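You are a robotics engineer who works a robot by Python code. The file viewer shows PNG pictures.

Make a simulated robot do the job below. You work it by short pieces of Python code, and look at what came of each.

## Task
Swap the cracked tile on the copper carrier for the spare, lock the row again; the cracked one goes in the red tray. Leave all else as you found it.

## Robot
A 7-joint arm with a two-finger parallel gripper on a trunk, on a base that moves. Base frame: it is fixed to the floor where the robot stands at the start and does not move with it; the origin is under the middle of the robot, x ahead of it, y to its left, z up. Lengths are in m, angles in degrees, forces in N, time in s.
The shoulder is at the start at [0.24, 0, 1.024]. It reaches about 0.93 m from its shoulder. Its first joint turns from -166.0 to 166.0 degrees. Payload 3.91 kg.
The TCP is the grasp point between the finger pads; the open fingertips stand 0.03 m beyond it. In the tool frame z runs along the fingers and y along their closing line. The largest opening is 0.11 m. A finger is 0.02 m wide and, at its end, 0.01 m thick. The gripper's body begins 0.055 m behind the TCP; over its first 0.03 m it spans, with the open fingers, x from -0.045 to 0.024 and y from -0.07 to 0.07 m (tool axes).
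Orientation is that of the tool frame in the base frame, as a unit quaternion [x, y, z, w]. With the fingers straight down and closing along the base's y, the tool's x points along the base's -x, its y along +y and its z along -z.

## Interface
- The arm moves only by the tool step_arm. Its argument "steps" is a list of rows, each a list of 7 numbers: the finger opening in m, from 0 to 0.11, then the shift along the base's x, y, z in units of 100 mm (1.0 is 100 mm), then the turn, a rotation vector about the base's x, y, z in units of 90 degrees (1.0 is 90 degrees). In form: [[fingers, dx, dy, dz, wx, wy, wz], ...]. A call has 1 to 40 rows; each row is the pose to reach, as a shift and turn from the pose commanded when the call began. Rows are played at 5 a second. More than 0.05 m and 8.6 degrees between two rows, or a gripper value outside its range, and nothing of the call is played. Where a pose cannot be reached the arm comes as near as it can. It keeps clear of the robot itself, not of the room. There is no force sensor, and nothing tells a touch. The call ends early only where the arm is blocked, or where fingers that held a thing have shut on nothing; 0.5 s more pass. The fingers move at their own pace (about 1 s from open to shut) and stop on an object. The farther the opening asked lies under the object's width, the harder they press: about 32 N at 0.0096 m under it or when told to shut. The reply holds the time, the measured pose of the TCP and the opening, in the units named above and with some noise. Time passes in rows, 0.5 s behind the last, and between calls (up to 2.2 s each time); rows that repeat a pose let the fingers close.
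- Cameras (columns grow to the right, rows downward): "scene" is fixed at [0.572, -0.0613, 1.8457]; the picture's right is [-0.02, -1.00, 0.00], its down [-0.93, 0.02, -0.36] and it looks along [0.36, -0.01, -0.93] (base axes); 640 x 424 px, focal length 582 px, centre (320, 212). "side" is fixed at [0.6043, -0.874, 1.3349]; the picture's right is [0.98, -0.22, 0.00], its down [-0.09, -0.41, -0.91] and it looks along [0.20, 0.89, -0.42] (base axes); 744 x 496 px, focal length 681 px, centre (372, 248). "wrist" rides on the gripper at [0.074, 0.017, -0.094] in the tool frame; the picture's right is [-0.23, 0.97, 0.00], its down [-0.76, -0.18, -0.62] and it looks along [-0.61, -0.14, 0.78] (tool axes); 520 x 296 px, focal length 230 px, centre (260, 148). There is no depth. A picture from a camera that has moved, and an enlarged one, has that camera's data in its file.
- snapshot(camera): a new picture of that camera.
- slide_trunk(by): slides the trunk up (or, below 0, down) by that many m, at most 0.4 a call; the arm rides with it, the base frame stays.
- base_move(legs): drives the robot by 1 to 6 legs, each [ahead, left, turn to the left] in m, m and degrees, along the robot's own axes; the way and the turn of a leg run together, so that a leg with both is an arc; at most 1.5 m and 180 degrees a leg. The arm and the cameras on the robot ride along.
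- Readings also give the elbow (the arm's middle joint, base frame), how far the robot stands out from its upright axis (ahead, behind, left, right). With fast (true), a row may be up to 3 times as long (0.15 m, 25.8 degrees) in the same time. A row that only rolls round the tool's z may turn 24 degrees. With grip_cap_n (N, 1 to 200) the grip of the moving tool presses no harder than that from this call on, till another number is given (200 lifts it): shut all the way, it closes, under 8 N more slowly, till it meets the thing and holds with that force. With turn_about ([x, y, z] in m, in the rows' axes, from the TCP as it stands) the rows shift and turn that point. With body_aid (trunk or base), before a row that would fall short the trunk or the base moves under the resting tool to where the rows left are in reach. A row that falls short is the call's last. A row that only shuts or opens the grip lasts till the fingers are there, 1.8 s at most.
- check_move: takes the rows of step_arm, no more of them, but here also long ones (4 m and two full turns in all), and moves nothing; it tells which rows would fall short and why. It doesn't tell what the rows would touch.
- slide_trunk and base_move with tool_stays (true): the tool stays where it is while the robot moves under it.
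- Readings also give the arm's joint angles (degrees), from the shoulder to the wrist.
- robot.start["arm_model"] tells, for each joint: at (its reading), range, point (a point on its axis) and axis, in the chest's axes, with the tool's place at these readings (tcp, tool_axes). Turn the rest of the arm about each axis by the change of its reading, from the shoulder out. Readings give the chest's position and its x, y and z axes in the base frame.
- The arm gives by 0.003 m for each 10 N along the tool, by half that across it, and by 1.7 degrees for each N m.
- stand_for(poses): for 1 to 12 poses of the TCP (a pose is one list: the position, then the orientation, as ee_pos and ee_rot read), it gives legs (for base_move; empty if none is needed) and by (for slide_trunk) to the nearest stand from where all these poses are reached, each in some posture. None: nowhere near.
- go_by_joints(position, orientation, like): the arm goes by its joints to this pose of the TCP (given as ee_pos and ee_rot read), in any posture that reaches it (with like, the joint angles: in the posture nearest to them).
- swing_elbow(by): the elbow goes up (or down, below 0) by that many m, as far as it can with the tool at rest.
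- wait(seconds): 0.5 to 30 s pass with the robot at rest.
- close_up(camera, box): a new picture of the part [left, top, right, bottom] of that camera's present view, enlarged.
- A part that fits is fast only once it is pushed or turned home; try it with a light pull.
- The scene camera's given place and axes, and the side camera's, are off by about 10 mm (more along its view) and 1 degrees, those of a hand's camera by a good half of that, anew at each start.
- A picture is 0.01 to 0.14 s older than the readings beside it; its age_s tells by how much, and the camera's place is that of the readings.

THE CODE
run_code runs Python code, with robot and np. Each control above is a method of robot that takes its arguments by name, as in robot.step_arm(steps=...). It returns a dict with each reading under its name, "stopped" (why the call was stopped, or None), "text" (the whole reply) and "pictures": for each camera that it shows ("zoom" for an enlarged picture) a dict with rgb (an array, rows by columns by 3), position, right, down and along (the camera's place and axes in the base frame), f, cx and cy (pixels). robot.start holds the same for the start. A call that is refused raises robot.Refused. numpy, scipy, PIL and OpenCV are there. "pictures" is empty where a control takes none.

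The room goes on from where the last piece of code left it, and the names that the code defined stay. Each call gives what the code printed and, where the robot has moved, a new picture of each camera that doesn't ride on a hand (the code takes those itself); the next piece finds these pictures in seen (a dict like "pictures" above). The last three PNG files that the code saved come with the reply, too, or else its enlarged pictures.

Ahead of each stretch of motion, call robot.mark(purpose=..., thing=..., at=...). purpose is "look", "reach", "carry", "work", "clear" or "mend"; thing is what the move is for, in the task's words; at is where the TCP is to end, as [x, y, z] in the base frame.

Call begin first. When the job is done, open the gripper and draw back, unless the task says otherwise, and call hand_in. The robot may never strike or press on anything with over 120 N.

Request:
begin()

```text
The code runs in /workdir/runs/start0.
time: 0.0
ee_pos: [0.4858, -0.2693, 1.063]
ee_rot: [0.0, 1.0, 0.0, 0.0]
finger_gap: 0.1103
joint angles: [-13.4, 104.0, 58.7, 116.5, 61.9, 110.1, 67.8]
elbow: [0.5814, 0.0498, 1.1297]
trunk travel left (down, up): [-0.539, 0.143]
robot x, y, heading: [0.0002, 0.0003, -0.0]
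stands out: [0.655, 0.34, 0.34, 0.34]
chest position: [0.1402, 0.0007, 1.0232]
chest axes: [[1.0, 0.0, 0.0], [0.0, 1.0, 0.0], [0.0, 0.0, 1.0]]
at 0 s; pictures: scene, side
```

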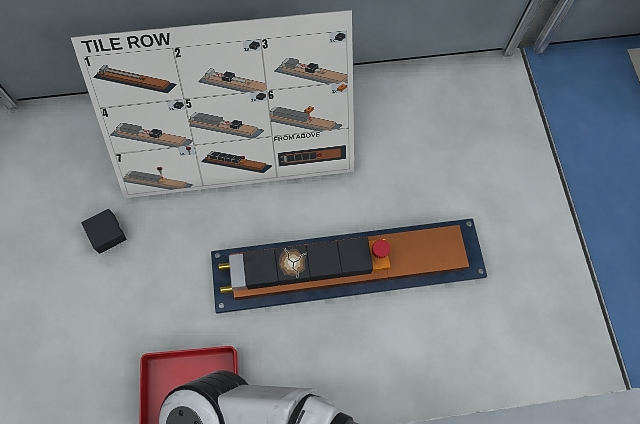

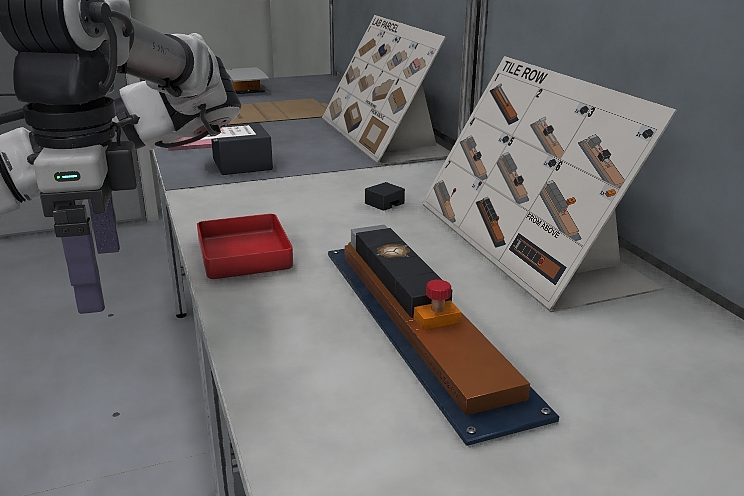

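```python
from PIL import Image
def save(p,name,scale=1):
    im=Image.fromarray(p['rgb'])
    if scale!=1: im=im.resize((int(im.width*scale),int(im.height*scale)),Image.LANCZOS)
    im.save(name)
def cu(cam,box,name=None):
    r=robot.close_up(camera=cam,box=box)
    p=r['pictures']['zoom']
    if name: save(p,name)
    return p
print(robot.start.keys()); print(robot.start['arm_model'])
a=cu('scene',[70,5,360,200],'a.png'); print(a['rgb'].shape,{k:v for k,v in a.items() if k!='rgb'})
b=cu('scene',[200,190,500,330],'b.png')
c=cu('side',[320,200,570,450],'c.png')
```

```text
dict_keys(['stopped', 'text', 'time', 'ee_pos', 'ee_rot', 'finger_gap', 'joint angles', 'elbow', 'trunk travel left (down, up)', 'robot x, y, heading', 'stands out', 'chest position', 'chest axes', 'pictures', 'arm_model'])
{'at': [-13.36, 104.03, 58.69, 116.49, 61.93, 110.06, 67.82], 'range': [[-164.0, 164.0], [-66.0, 124.0], [-147.0, 147.0], [2.0, 147.0], [-164.0, 164.0], [-115.0, 115.0], [-172.0, 172.0]], 'point': [[0.1, 0.0, 0.1], [0.1, 0.0, 0.0], [0.2019, 0.0242, 0.0262], [0.4424, 0.0503, 0.1051], [0.4326, -0.0564, 0.1602], [0.3459, -0.2693, 0.2442], [0.3459, -0.2693, 0.1742]], 'axis': [[0.0, 0.0, -1.0], [0.231, -0.9729, 0.0], [0.9439, 0.2241, 0.2425], [0.3216, -0.4577, -0.8289], [-0.3541, -0.87, 0.343], [0.9262, -0.377, 0.0], [-0.0001, -0.0001, -1.0]], 'slides': [False, False, False, False, False, False, False], 'tcp': [0.3459, -0.2694, 0.0392], 'tool_axes': [[-1.0, -0.0005, 0.0001], [-0.0005, 1.0, -0.0001], [-0.0001, -0.0001, -1.0]]}
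(424, 640, 3) {'position': array([ 0.572 , -0.0613,  1.8457]), 'right': array([-0.0165, -0.9999,  0.    ]), 'down': array([-0.9332,  0.0154, -0.359 ]), 'along': array([ 0.3589, -0.0059, -0.9333]), 'f': 1266.5, 'cx': 548.3, 'cy': 450.1, 'age_s': 0.032}
at 0 s; pictures: a.png, b.png, c.png
```

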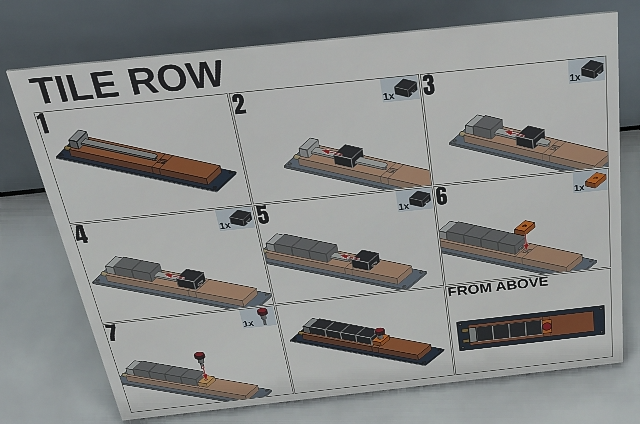

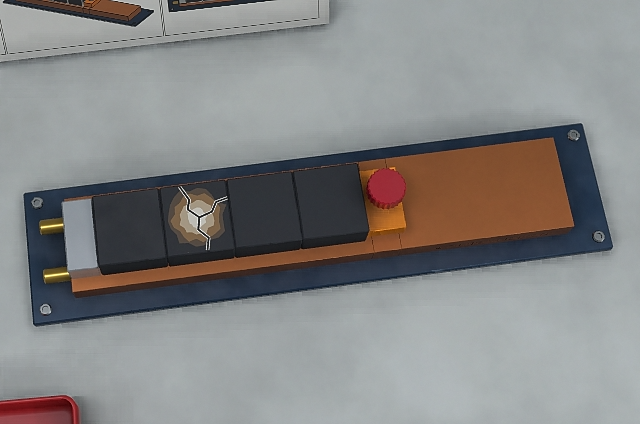

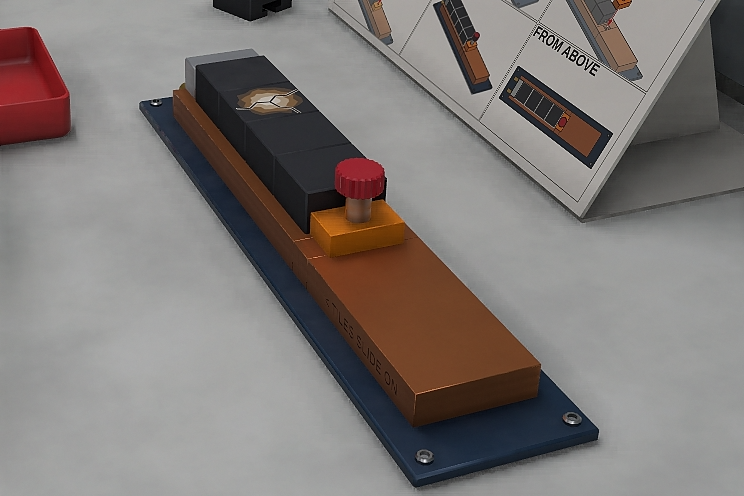

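```python
a=cu('scene',[85,45,185,110],'a.png')
b=cu('scene',[260,80,360,145],'b.png')
c=cu('scene',[110,140,210,205],'c.png')
```

```text
at 0 s; pictures: a.png, b.png, c.png
```

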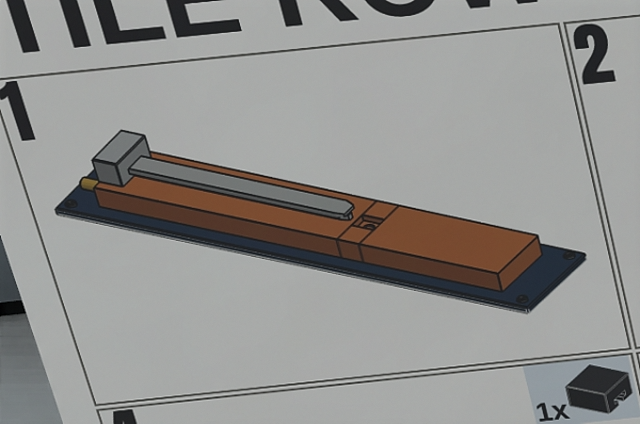

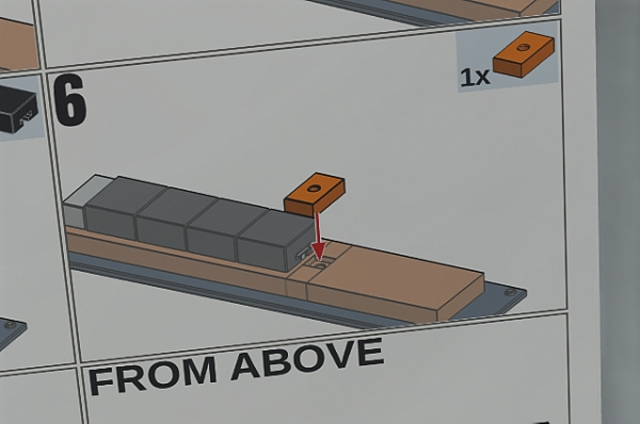

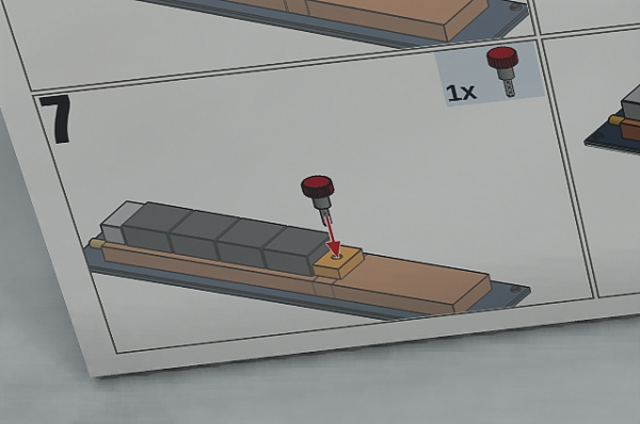

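```python
a=cu('side',[355,170,425,220],'a.png')
b=cu('scene',[65,200,155,260],'b.png')
c=cu('side',[385,265,495,345],'c.png')
```

```text
at 0 s; pictures: a.png, b.png, c.png
```

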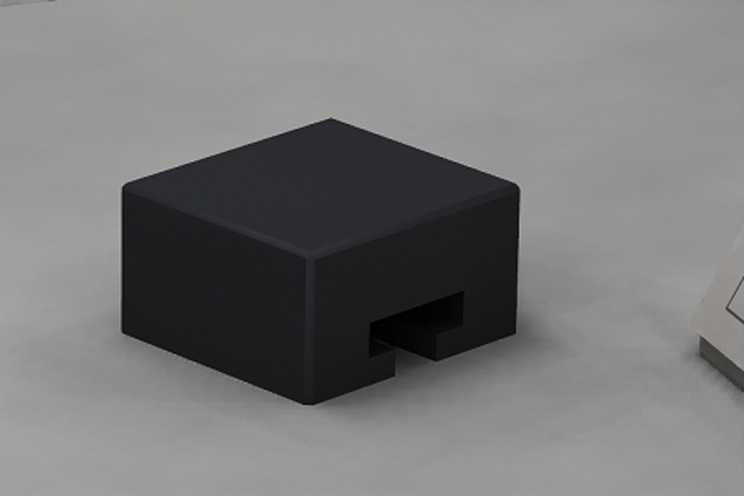

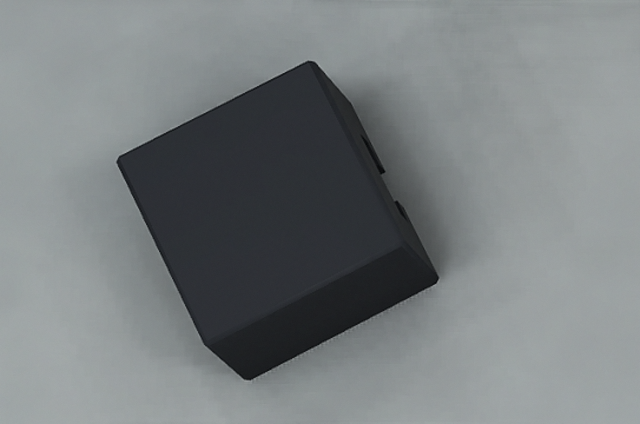

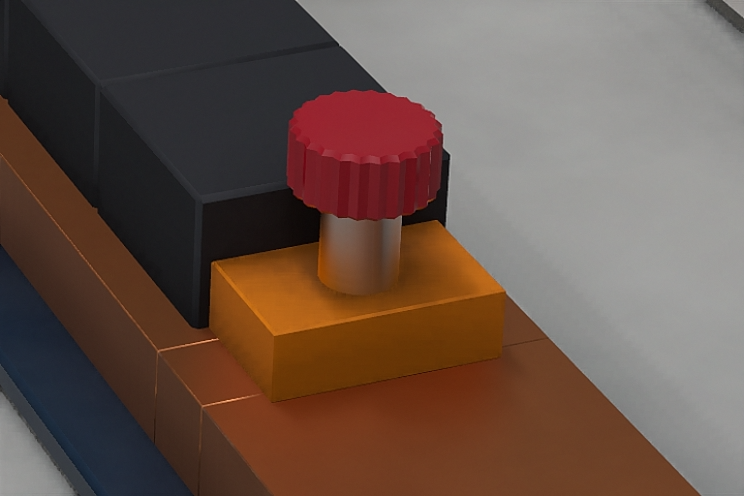

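```python
def crop(p,box,name,s=3):
    im=Image.fromarray(p['rgb']).crop(box); im=im.resize((im.width*s,im.height*s),Image.LANCZOS); im.save(name)
a=cu('scene',[150,140,210,180]); crop(a,(150,60,500,330),'a.png'); print(a['f'])
b=cu('side',[430,165,510,235],'b.png')
c=cu('scene',[120,65,170,100]); crop(c,(200,120,440,300),'c.png',4)
```

```text
6174.1
at 0 s; pictures: a.png, b.png, c.png
```

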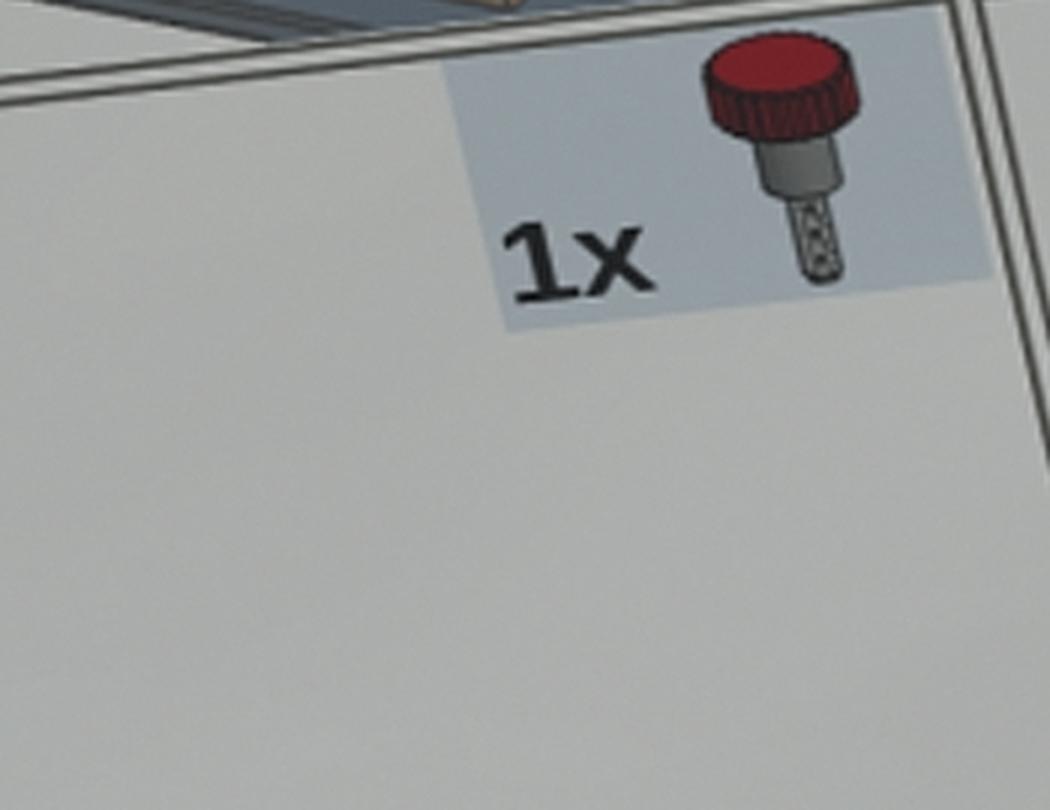

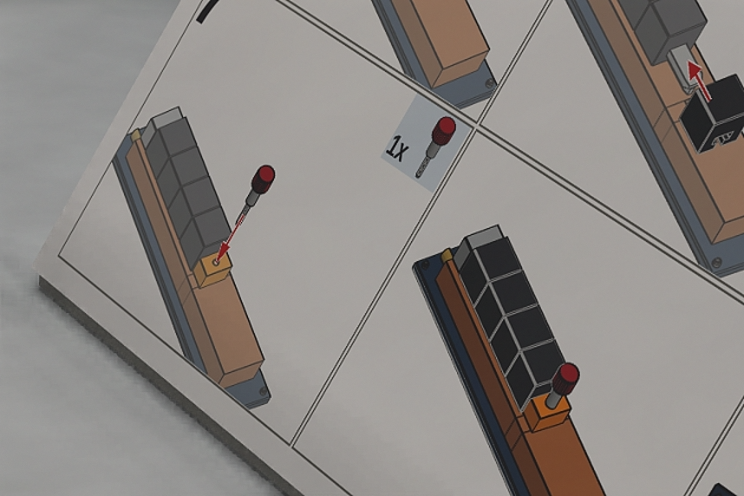

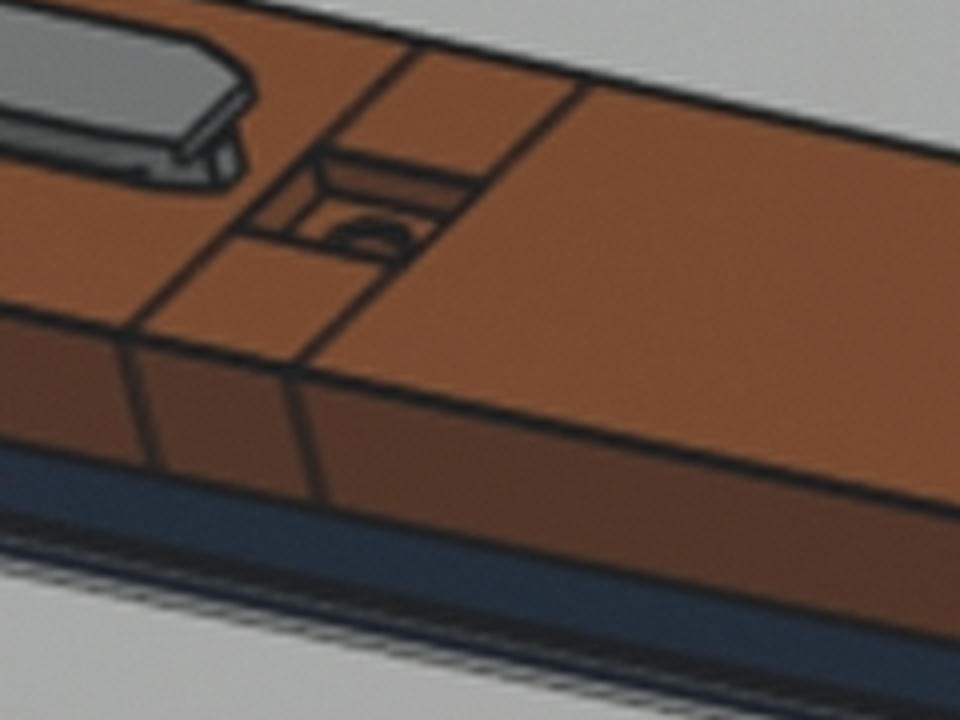

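```python
w0=robot.snapshot(camera='wrist')['pictures']['wrist']; save(w0,'a.png',2); print({k:v for k,v in w0.items() if k!='rgb'})
S0=robot.start['pictures']
for k in S0: print(k,{kk:v for kk,v in S0[k].items() if kk!='rgb'})
scA=cu('scene',[350,200,500,300]); save(scA,'b.png',2)
sdA=cu('side',[390,270,600,450]); save(sdA,'c.png',2)
for p in (scA,sdA): print(p['f'],p['cx'],p['cy'])
```

```text
{'position': array([ 0.4126, -0.252 ,  1.1578]), 'right': array([2.252e-01, 9.743e-01, 2.000e-04]), 'down': array([ 0.7625, -0.1764,  0.6224]), 'along': array([ 0.6064, -0.14  , -0.7827]), 'f': 230.0, 'cx': 260.0, 'cy': 148.0, 'age_s': 0.027}
scene {'position': array([ 0.572 , -0.0613,  1.8457]), 'right': array([-0.0165, -0.9999,  0.    ]), 'down': array([-0.9332,  0.0154, -0.359 ]), 'along': array([ 0.3589, -0.0059, -0.9333]), 'f': 582.5, 'cx': 320.0, 'cy': 212.0, 'age_s': 0.032}
wrist {'position': array([ 0.4126, -0.252 ,  1.1578]), 'right': array([2.252e-01, 9.743e-01, 2.000e-04]), 'down': array([ 0.7625, -0.1764,  0.6224]), 'along': array([ 0.6064, -0.14  , -0.7827]), 'f': 230.0, 'cx': 260.0, 'cy': 148.0, 'age_s': 0.027}
side {'position': array([ 0.6043, -0.874 ,  1.3349]), 'right': array([ 0.9758, -0.2187,  0.    ]), 'down': array([-0.0918, -0.4097, -0.9076]), 'along': array([ 0.1985,  0.8856, -0.4199]), 'f': 681.4, 'cx': 372.0, 'cy': 248.0, 'age_s': 0.024}
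2469.7 -125.2 50.9
1877.6 33.1 -60.6
at 0 s; pictures: a.png, b.png, c.png
```

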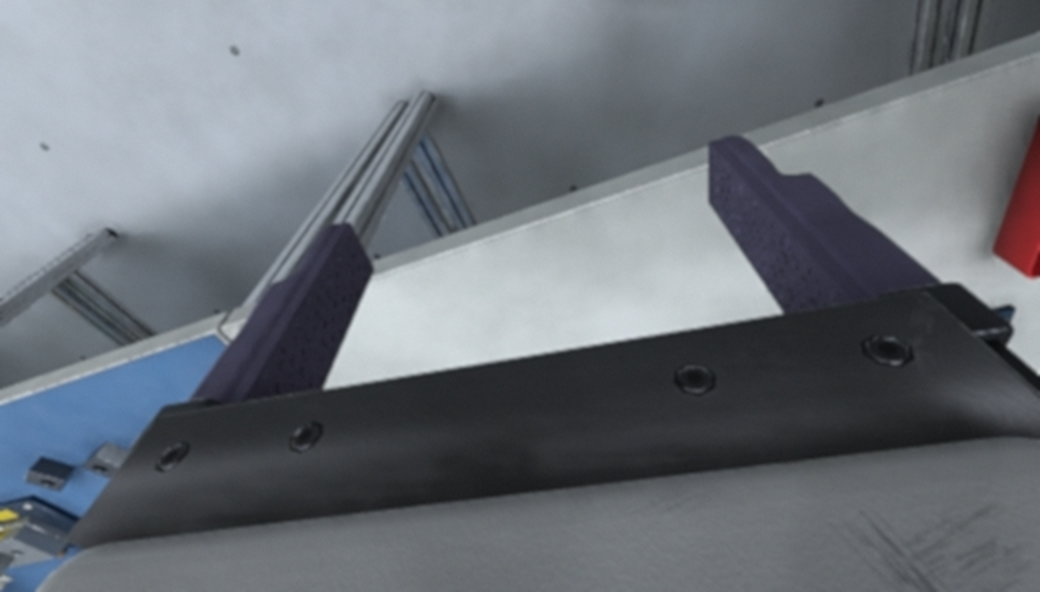

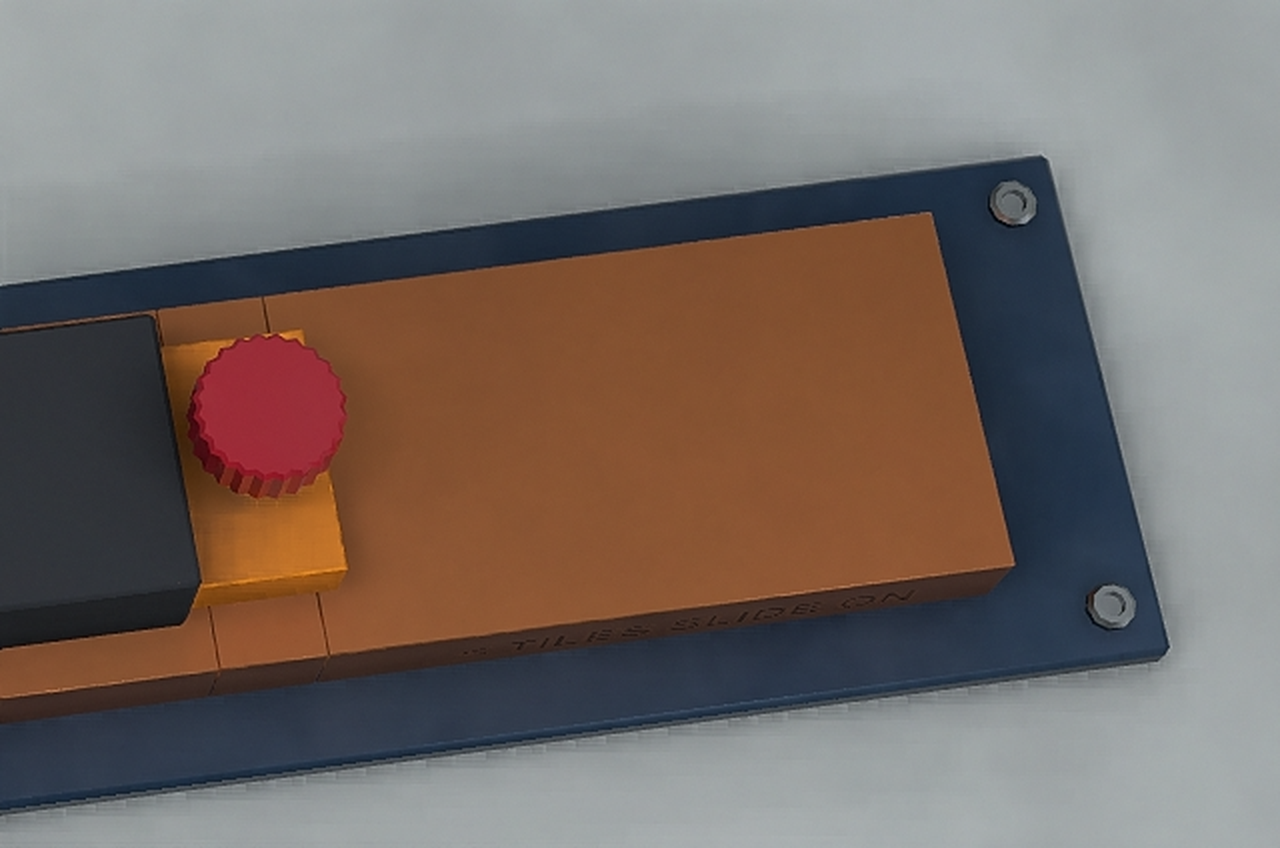

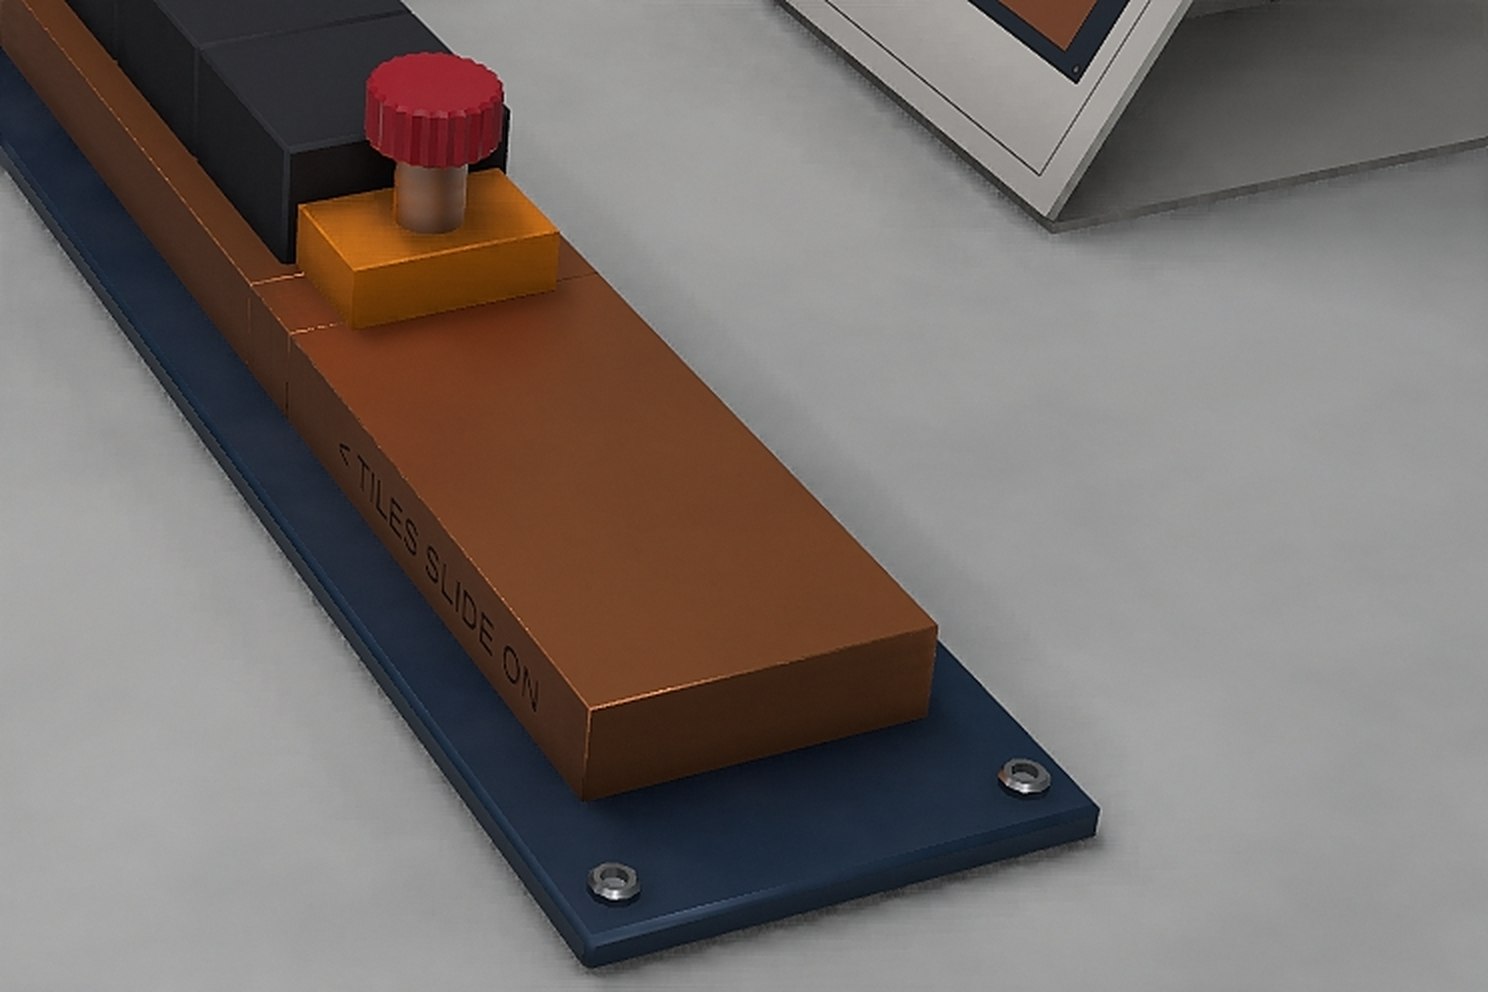

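```python
scB=cu('scene',[200,220,350,320]); save(scB,'a.png',2)
sdB=cu('side',[315,210,450,300]); save(sdB,'b.png',2)
sdF=cu('side',[10,180,220,320]); save(sdF,'c.png',2)
```

```text
at 0 s; pictures: a.png, b.png, c.png
```

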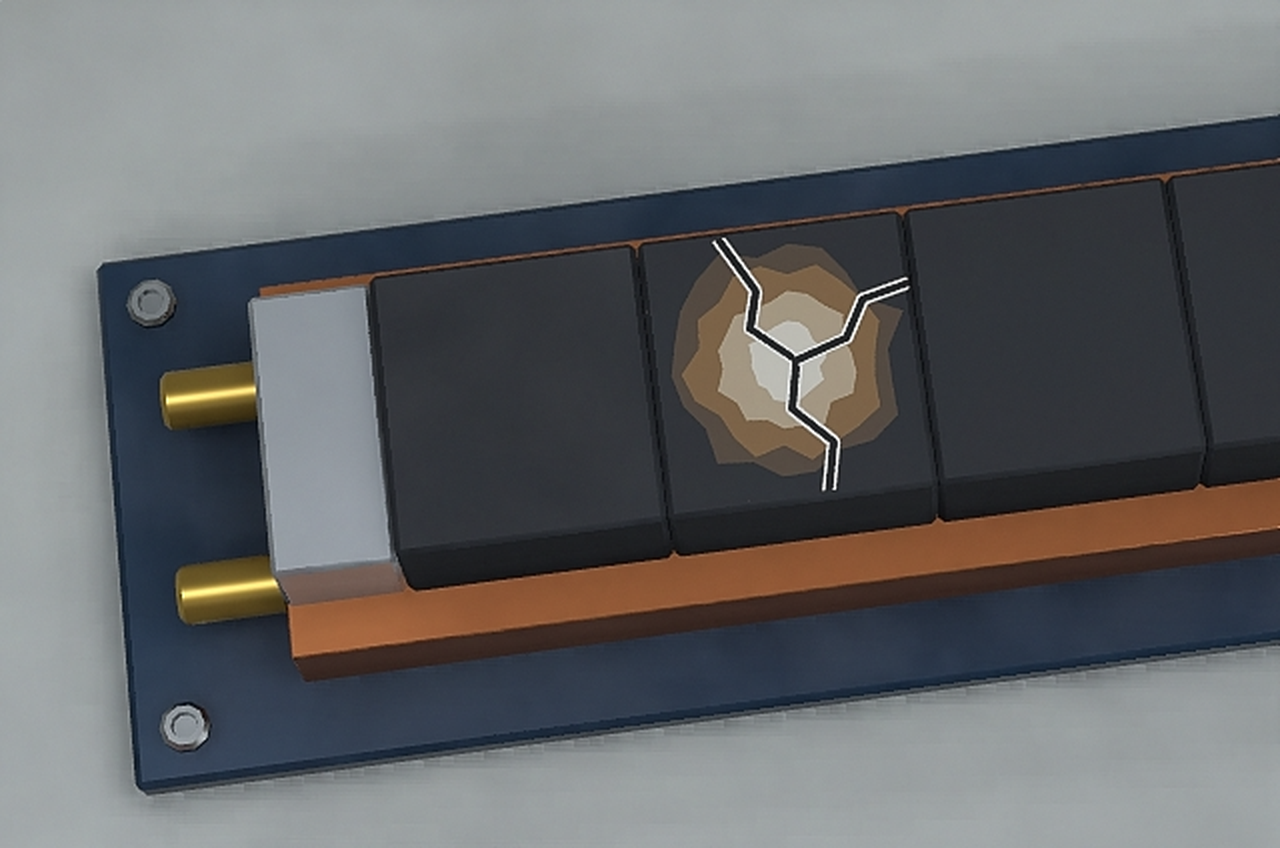

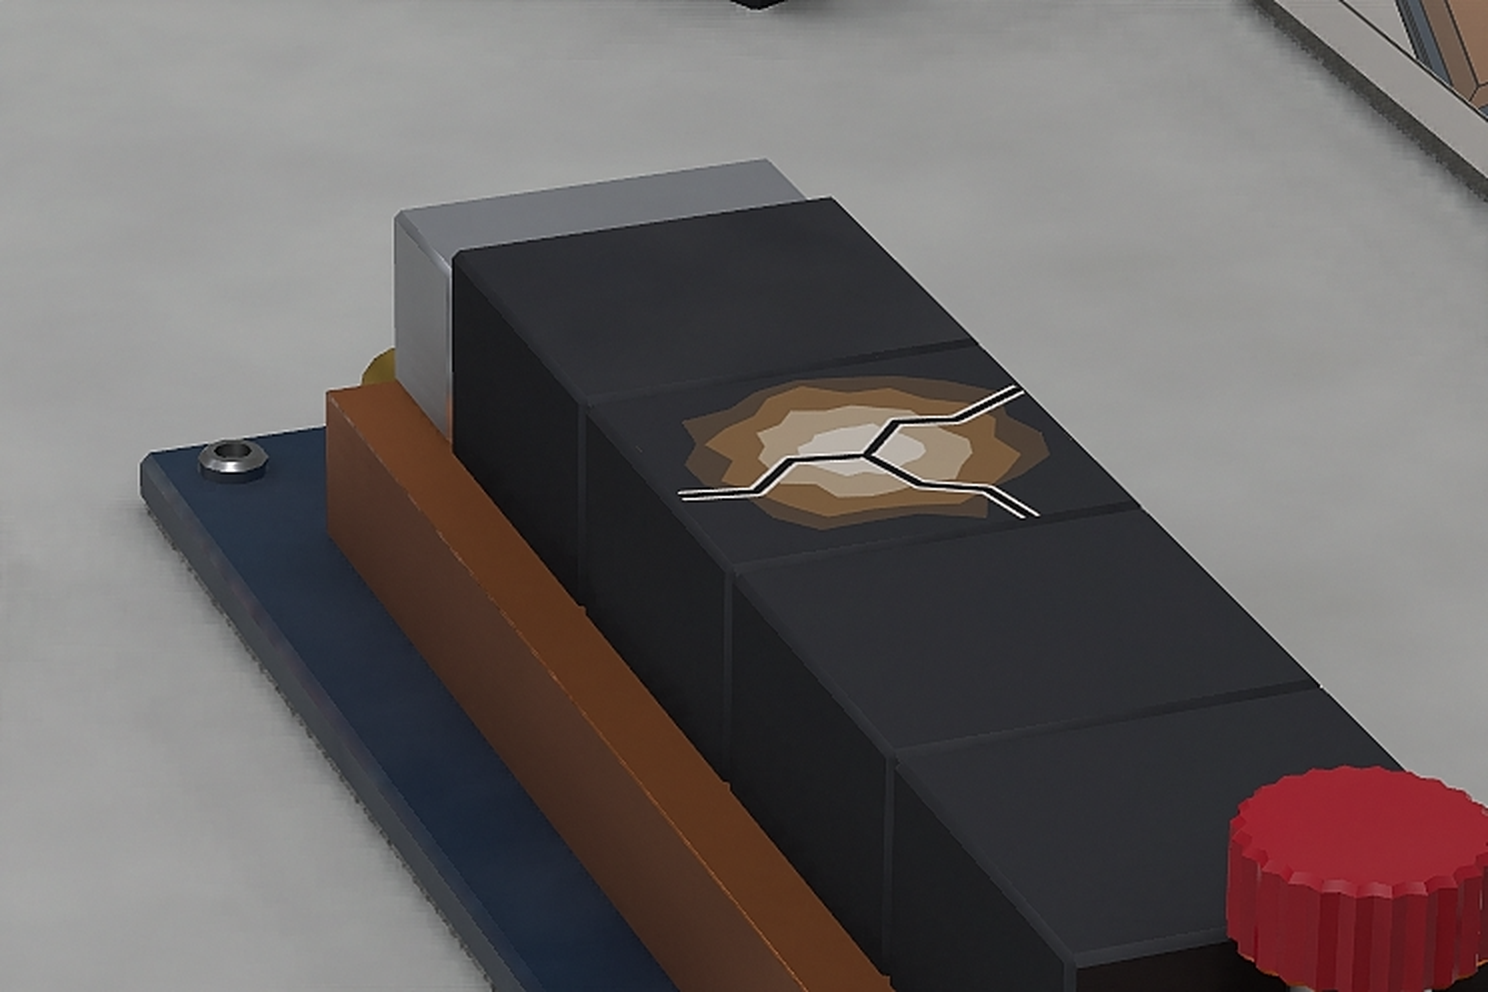

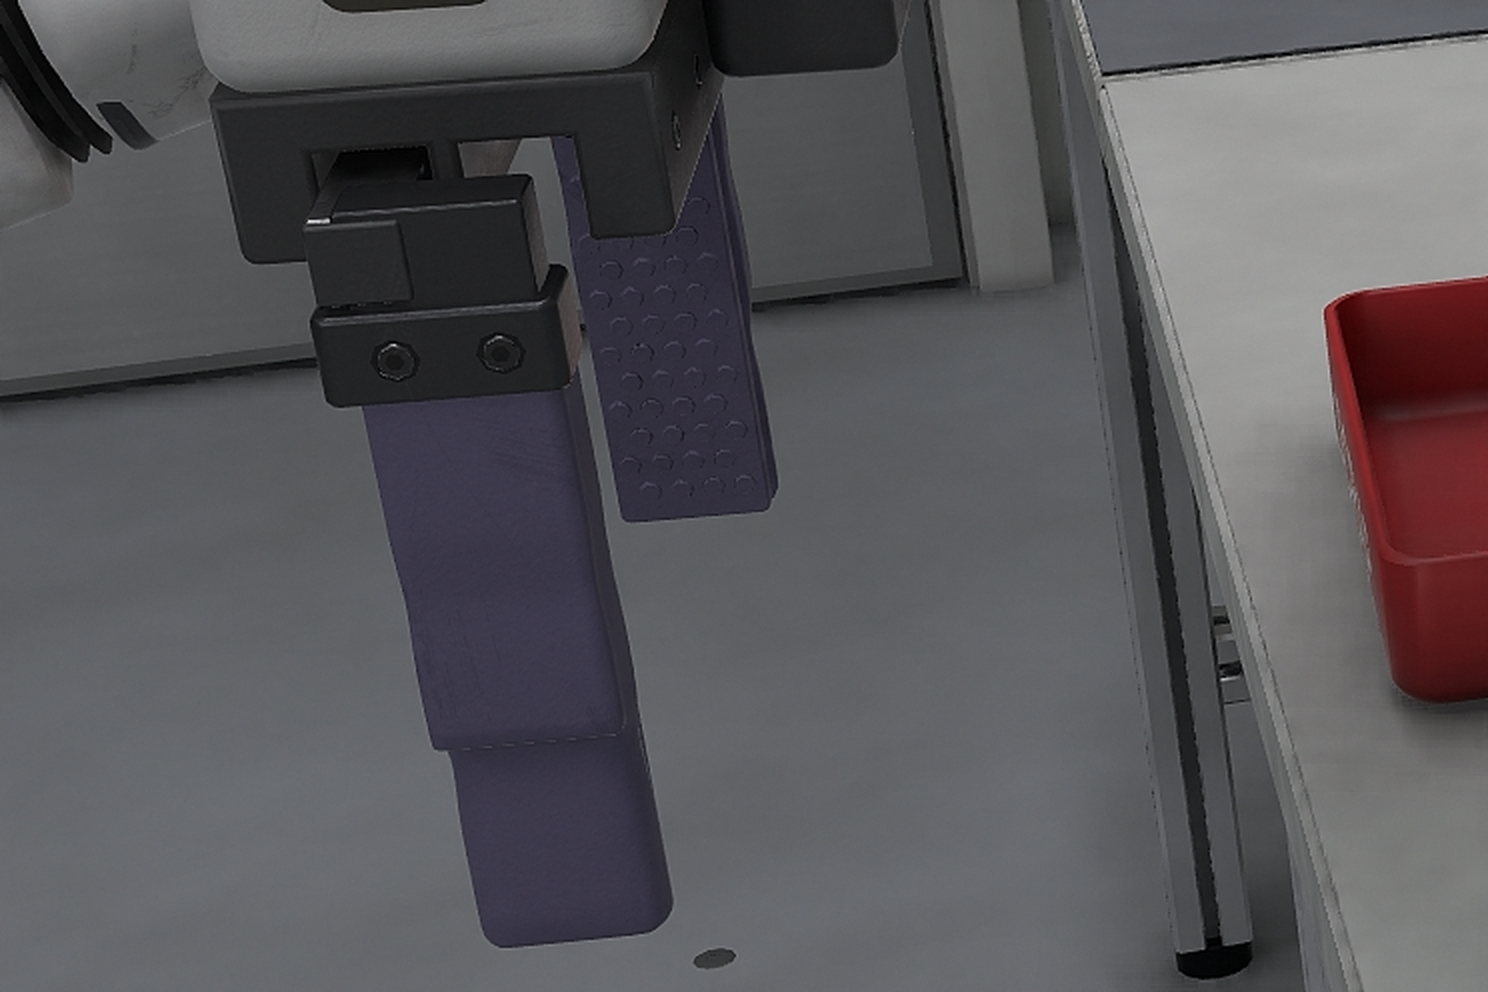

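```python
from scipy.spatial.transform import Rotation as Rot
from scipy.optimize import least_squares
np.set_printoptions(precision=4,suppress=True,linewidth=150)
def nrm(p,u,v,s=2): return np.array([(u/s-p['cx'])/p['f'],(v/s-p['cy'])/p['f']])
def camR(p): 
    M=np.stack([p['right'],p['down'],p['along']],1); U,_,Vt=np.linalg.svd(M); return U@Vt
def ray(cam,n):
    d=cam[1]@np.array([n[0],n[1],1.]); return cam[0],d/np.linalg.norm(d)
def tri(rs):
    A=np.zeros((3,3));b=np.zeros(3)
    for o,d in rs:
        M=np.eye(3)-np.outer(d,d);A+=M;b+=M@o
    x=np.linalg.solve(A,b); return x,[np.linalg.norm(np.cross(x-o,d)) for o,d in rs]
C0={k:(np.array(S0[k]['position']),camR(S0[k])) for k in ('scene','side')}
scS=cu('scene',[65,200,155,260]); sdS=cu('side',[355,170,425,220])
obs={
'cuFR':(nrm(scA,932,212),nrm(sdA,938,626)),
'cuNR':(nrm(scA,1014,565),nrm(sdA,590,709)),
'cuNRb':(nrm(scA,995,594),nrm(sdA,585,801)),
'boltFR':(nrm(scA,1014,201),nrm(sdA,1025,771)),
'boltNR':(nrm(scA,1111,605),nrm(sdA,614,877)),
'knob':(nrm(scA,270,406),nrm(sdA,435,84)),
'blkNR':(nrm(scA,347,569),nrm(sdA,354,270)),
'blkFR':(nrm(scA,302,330),nrm(sdA,559,232)),
'seamN1':(nrm(scA,219,668),nrm(sdA,250,285)),
'seamN2':(nrm(scA,328,654),nrm(sdA,290,333)),
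'seamF2':(nrm(scA,263,297),nrm(sdA,597,272)),
'cuNL':(nrm(scB,293,657),nrm(sdB,327,392)),
'boltNL':(nrm(scB,184,725),nrm(sdB,233,450)),
'crack':(nrm(scB,797,359),nrm(sdB,867,456)),
'crackN':(nrm(scB,829,490),nrm(sdB,680,496)),
'crackF':(nrm(scB,718,240),nrm(sdB,1019,389)),
'sp1':(nrm(scS,313,61,1),nrm(sdS,520,185,1)),
'sp2':(nrm(scS,116,158,1),nrm(sdS,331,118,1)),
'sp3':(nrm(scS,205,343,1),nrm(sdS,122,185,1)),
'sp4':(nrm(scS,403,243,1),nrm(sdS,310,256,1)),
'sp4b':(nrm(scS,439,281,1),nrm(sdS,309,405,1)),
'sp3b':(nrm(scS,247,381,1),nrm(sdS,122,333,1)),
}
for k,(a,b) in obs.items():
    x,e=tri([ray(C0['scene'],a),ray(C0['side'],b)]); print(k,x,np.round(e[0]*1000,1))
def proj(cam,X):
    c=cam[1].T@(np.asarray(X)-cam[0]); return c[:2]/c[2]
for X in ([0.4758,-0.2693+0.055,1.033],[0.4958,-0.2693+0.055,1.033],[0.4758,-0.2693-0.065,1.033],[0.4958,-0.2693-0.065,1.033]):
    n=proj(C0['side'],X); print((n*sdF['f']+[sdF['cx'],sdF['cy']])*2)
```

```text
cuFR [ 0.9106 -0.3104  0.8861] 2.0
cuNR [ 0.8348 -0.3194  0.8852] 2.5
cuNRb [ 0.8346 -0.3206  0.864 ] 2.5
boltFR [ 0.9203 -0.3332  0.866 ] 1.6
boltNR [ 0.8319 -0.3439  0.8647] 2.3
knob [ 0.8519 -0.1651  0.9404] 4.0
blkNR [ 0.8291 -0.1825  0.9052] 4.1
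blkFR [ 0.879  -0.1764  0.9051] 3.7
seamN1 [ 0.8128 -0.158   0.8892] 4.8
seamN2 [ 0.8158 -0.1798  0.889 ] 4.4
seamF2 [ 0.8912 -0.1707  0.8897] 3.8
cuNL [0.7812 0.0779 0.8935] 7.3
boltNL [0.7719 0.1018 0.8745] 7.7
crack [ 0.8328 -0.0216  0.9235] 5.8
crackN [ 0.8066 -0.0278  0.9233] 6.0
crackF [ 0.8572 -0.0061  0.9237] 5.7
sp1 [0.9401 0.3016 0.8972] 8.5
sp2 [0.9146 0.3468 0.8973] 9.2
sp3 [0.8669 0.3195 0.8966] 9.3
sp4 [0.8924 0.2747 0.8963] 8.6
sp4b [0.8926 0.2753 0.8662] 8.6
sp3b [0.8668 0.3201 0.866 ] 9.2
[665.6781 591.0244]
[813.2755 577.5366]
[ 535.9505 1020.8804]
[ 711.3274 1002.0087]
at 0 s; pictures: 020_zoom.png, 021_zoom.png
```

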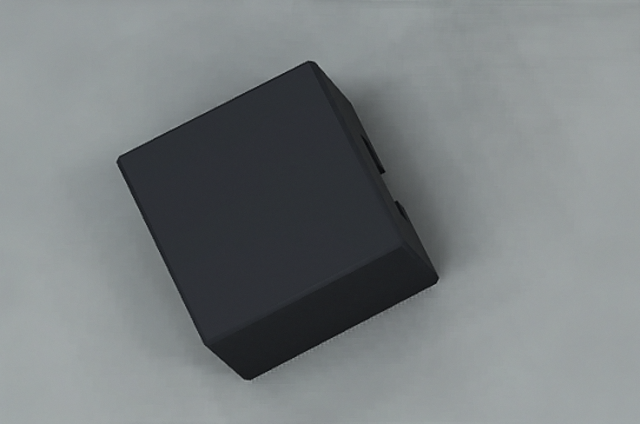

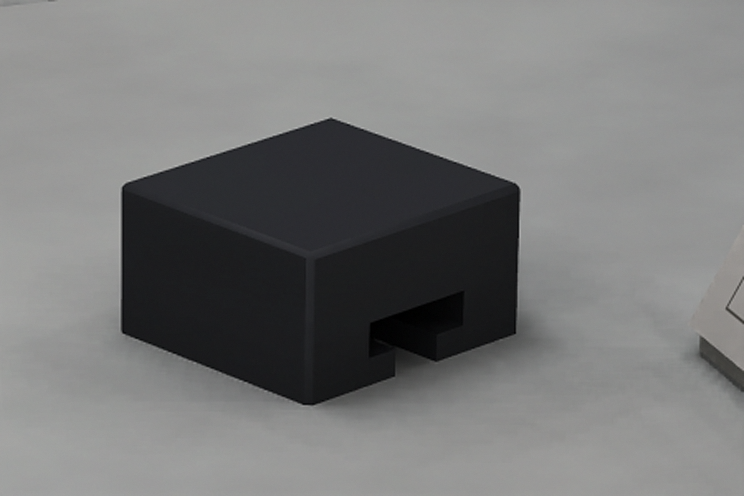

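```python
# generic bundle adjustment
PAR={} # name:(init,sigma)
def addp(n,v,s): PAR[n]=(v,s)
for c in ('scene','side','wrist'):
    k=0.55 if c=='wrist' else 1
    for i in range(3):
        addp(f'{c}_t{i}',0,(0.008 if i<2 else 0.015)*k); addp(f'{c}_r{i}',0,np.radians(0.8)*k)
for n,v,s in [('x0',.852,.05),('y0',-.165,.05),('z0',.889,.05),('yaw',np.radians(7),.1),('W',.038,.005),('aR',-.15,.02),('aL',.25,.02),('Hc',.021,.005),
 ('bB',.044,.005),('aBR',-.174,.02),('aBL',.275,.02),('zB',-.02,.005),('zK',.051,.005),('bW',.025,.004),('bA',.015,.004),('bH',.016,.004),('s1',.011,.004),('tH',.031,.004),
 ('sx',.903,.05),('sy',.31,.05),('syaw',np.radians(29),.2),('zt',-.028,.005),('tL',.026,.003),('tW',.028,.003),('fw',.01,.001),('fz',.03,.001)]: addp(n,v,s)
def car(P,a,b,z):
    c,s=np.cos(P['yaw']),np.sin(P['yaw'])
    return np.array([P['x0']+b*c-a*s,P['y0']+b*s+a*c,P['z0']+z])
def spr(P,a,b,z):
    c,s=np.cos(P['syaw']),np.sin(P['syaw'])
    return np.array([P['sx']+b*c-a*s,P['sy']+b*s+a*c,P['z0']+P['zt']+z])
PT={
'cuFR':lambda P:car(P,P['aR'],P['W'],0),'cuNR':lambda P:car(P,P['aR'],-P['W'],0),'cuNRb':lambda P:car(P,P['aR'],-P['W'],-P['Hc']),
'boltFR':lambda P:car(P,P['aBR'],P['bB'],P['zB']),'boltNR':lambda P:car(P,P['aBR'],-P['bB'],P['zB']),
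'boltFL':lambda P:car(P,P['aBL'],P['bB'],P['zB']),'boltNL':lambda P:car(P,P['aBL'],-P['bB'],P['zB']),
'knob':lambda P:car(P,0,0,P['zK']),'blkNR':lambda P:car(P,-P['bA'],-P['bW'],P['bH']),'blkFR':lambda P:car(P,-P['bA'],P['bW'],P['bH']),
'blkNL':lambda P:car(P,P['bA'],-P['bW'],P['bH']),'blkFL':lambda P:car(P,P['bA'],P['bW'],P['bH']),
'blkNRb':lambda P:car(P,-P['bA'],-P['bW'],0),'blkFRb':lambda P:car(P,-P['bA'],P['bW'],0),
'seamN1':lambda P:car(P,P['s1'],-P['W'],0),'seamN2':lambda P:car(P,-P['s1'],-P['W'],0),'seamF2':lambda P:car(P,-P['s1'],P['W'],0),'seamF1':lambda P:car(P,P['s1'],P['W'],0),
'cuNL':lambda P:car(P,P['aL'],-P['W'],0),'cuFL':lambda P:car(P,P['aL'],P['W'],0),'cuNLb':lambda P:car(P,P['aL'],-P['W'],-P['Hc']),
}
e=0.0005
for n,sa,sb in (('sp1',-1,1),('sp2',1,1),('sp3',1,-1),('sp4',-1,-1)):
    PT[n]=lambda P,sa=sa,sb=sb:spr(P,sa*(P['tL']-e),sb*(P['tW']-e),P['tH']-e)
    PT[n+'b']=lambda P,sa=sa,sb=sb:spr(P,sa*(P['tL']-e),sb*(P['tW']-e),0)
for n,a,b in (('crack',.145,0),('crackN',.14,-.026),('crackF',.157,.025)):
    addp(n+'a',a,.02);addp(n+'b',b,.02); PT[n]=lambda P,n=n:car(P,P[n+'a'],P[n+'b'],P['tH'])
OBS=[] # (cam, pose or None, point fn, normalized, sigma)
for k,(a,b) in obs.items():
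    OBS.append(('scene',None,k,a,0.0004)); OBS.append(('side',None,k,b,0.0004))
for c,k,n in [('scene','boltFL',nrm(scB,150,300)),('scene','cuFL',nrm(scB,260,287)),('scene','cuNLb',nrm(scB,306,682)),('side','cuNLb',nrm(sdB,328,535)),('scene','seamF1',nrm(scA,157,310)),
  ('side','blkNL',nrm(sdA,298,205)),('side','blkFL',nrm(sdA,498,169)),('side','blkNRb',nrm(sdA,353,329)),('side','blkFRb',nrm(sdA,556,290))]:
    OBS.append((c,None,k,n,0.0004))
pose0=(np.array(robot.start['ee_pos']),Rot.from_quat(robot.start['ee_rot']).as_matrix())
Wt=(pose0[1].T@(np.array(w0['position'])-pose0[0]),pose0[1].T@camR(w0)); print(Wt)
def toolpt(pose,f): return lambda P:pose[0]+pose[1]@np.array(f(P))
PT['f0a']=toolpt(pose0,lambda P:[P['fw'],.055,P['fz']]);PT['f0b']=toolpt(pose0,lambda P:[-P['fw'],.055,P['fz']])
OBS.append(('side',None,'f0a',nrm(sdF,621,523),.001));OBS.append(('side',None,'f0b',nrm(sdF,771,510),.001))
def getcam(P,c,base=None):
    o,R=C0[c] if base is None else base
    return o+R@np.array([P[f'{c}_t{i}'] for i in range(3)]),R@Rot.from_rotvec([P[f'{c}_r{i}'] for i in range(3)]).as_matrix()
P=None
def solve(show=True):
    global P,SIG
    names=list(PAR); x0=np.array([PAR[n][0] for n in names]); sg=np.array([PAR[n][1] for n in names])
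    def res(z):
        Q=dict(zip(names,x0+z*sg)); r=[z]; cc={}
        for c,base,k,n,s in OBS:
            key=(c,id(base))
            if key not in cc: cc[key]=getcam(Q,c,base)
            r.append((proj(cc[key],PT[k](Q))-n)/s)
        return np.concatenate(r)
    z0=np.array([0 if (P is None or n not in P) else (P[n]-PAR[n][0])/PAR[n][1] for n in names],float)
    o=least_squares(res,z0)
    P=dict(zip(names,x0+o.x*sg)); SIG=dict(zip(names,np.sqrt(np.diag(np.linalg.inv(o.jac.T@o.jac)))*sg))
    r=o.fun[len(names):].reshape(-1,2)
    print('rms',np.sqrt((r**2).mean()))
    for ob,rr in zip(OBS,r):
        if np.abs(rr).max()>2: print('  big',ob[0],ob[2],rr)
    if show: print('; '.join(f"{n}={P[n]:.4f}({SIG[n]:.4f})" for n in names))
solve()
print(np.degrees(P['yaw']),np.degrees(P['syaw']))
```

```text
(array([ 0.0732,  0.0173, -0.0948]), array([[-0.2252, -0.7626, -0.6064],
       [ 0.9743, -0.1764, -0.14  ],
       [-0.0002, -0.6224,  0.7827]]))
rms 0.5010721153101698
  big scene cuNRb [-2.5803 -0.5155]
scene_t0=0.0001(0.0073); scene_r0=-0.0005(0.0037); scene_t1=0.0063(0.0049); scene_r1=0.0150(0.0045); scene_t2=-0.0070(0.0079); scene_r2=-0.0143(0.0071); side_t0=-0.0000(0.0055); side_r0=-0.0036(0.0019); side_t1=0.0068(0.0017); side_r1=0.0089(0.0069); side_t2=-0.0020(0.0090); side_r2=-0.0011(0.0038); wrist_t0=-0.0000(0.0044); wrist_r0=-0.0000(0.0077); wrist_t1=-0.0000(0.0044); wrist_r1=0.0000(0.0077); wrist_t2=-0.0000(0.0083); wrist_r2=0.0000(0.0077); x0=0.8507(0.0040); y0=-0.1821(0.0077); z0=0.8870(0.0044); yaw=0.1293(0.0076); W=0.0382(0.0004); aR=-0.1532(0.0017); aL=0.2512(0.0029); Hc=0.0219(0.0004); bB=0.0446(0.0005); aBR=-0.1771(0.0020); aBL=0.2760(0.0032); zB=-0.0194(0.0004); zK=0.0499(0.0007); bW=0.0251(0.0003); bA=0.0152(0.0003); bH=0.0156(0.0003); s1=0.0111(0.0002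); tH=0.0307(0.0004); sx=0.9033(0.0063); sy=0.2976(0.0112); syaw=0.5245(0.0086); zt=-0.0305(0.0009); tL=0.0264(0.0003); tW=0.0283(0.0004); fw=0.0101(0.0004); fz=0.0299(0.0010); cracka=0.1458(0.0017); crackb=0.0001(0.0003); crackNa=0.1429(0.0016); crackNb=-0.0267(0.0005); crackFa=0.1582(0.0018); crackFb=0.0265(0.0004)
7.405786311775812 30.052625792035283
at 0 s; pictures: none, as the robot has not moved
```

```python
def onz(cam,n,z):
    o,d=ray(cam,n); return o+d*(z-o[2])/d[2]
cs,cd=getcam(P,'scene'),getcam(P,'side')
zt=P['z0']+P['zt']
for nm,uv,uv2 in (('trayFL',(141,353),(276,213)),('trayFR',(238,345),(294,249)),('sheetBR',(354,171),(551,308)),('sheetBL',(125,197),(423,203)),('sheetTR',(352,11),(676,110)),('sheetTL',(72,37),(502,53))):
    print(nm,tri([ray(cs,nrm(S0['scene'],*uv,1)),ray(cd,nrm(S0['side'],*uv2,1))]))
for uv in ((196,222),(205,261)): print(onz(cd,nrm(S0['side'],*uv,1),zt+.035))
for uv in ((430,421),(630,390)): print('edge',onz(cs,nrm(S0['scene'],*uv,1),zt))
def Rd(yawdeg): return Rot.from_euler('z',yawdeg,degrees=True)*Rot.from_quat([0,1,0,0])
Y=np.degrees(P['yaw'])
for off in (-90,90):
    poses=[list(car(P,0,0,.07))+list(Rd(Y+off).as_quat()),list(car(P,.146,0,.035))+list(Rd(Y+off).as_quat()),list(car(P,-.125,0,.035))+list(Rd(Y+off).as_quat()),list(spr(P,0,0,.035))+list(Rd(30+off).as_quat()),list(spr(P,0,0,.13))+list(Rd(30+off).as_quat()),[.65,.13,.9]+list(Rd(Y+off).as_quat())]
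    print(robot.stand_for(poses=[[float(v) for v in p] for p in poses])['text'])
```

```text
trayFL (array([0.6895, 0.2062, 0.892 ]), [np.float64(7.137201719864388e-05), np.float64(7.137201719870543e-05)])
trayFR (array([0.7009, 0.0514, 0.8941]), [np.float64(0.00010243327700309826), np.float64(0.00010243327700310145)])
sheetBR (array([ 1.025 , -0.1478,  0.8633]), [np.float64(0.0006875855190741281), np.float64(0.0006875855190743091)])
sheetBL (array([0.9721, 0.2718, 0.8619]), [np.float64(0.0004712923130387546), np.float64(0.0004712923130388957)])
sheetTR (array([ 1.1743, -0.1298,  1.1239]), [np.float64(0.00018926371732077275), np.float64(0.0001892637173209362)])
sheetTL (array([1.1148, 0.287 , 1.132 ]), [np.float64(0.0016220460065161566), np.float64(0.0016220460065163545)])
[0.5569 0.1962 0.8916]
[0.5699 0.0437 0.8916]
edge [ 0.584  -0.2578  0.8566]
edge [ 0.6295 -0.593   0.8566]
legs: [[0.225, -0.075, 0.0]]
by: 0.0
legs: [[0.225, -0.075, 0.0]]
by: 0.1
at 0 s; pictures: scene, side
```

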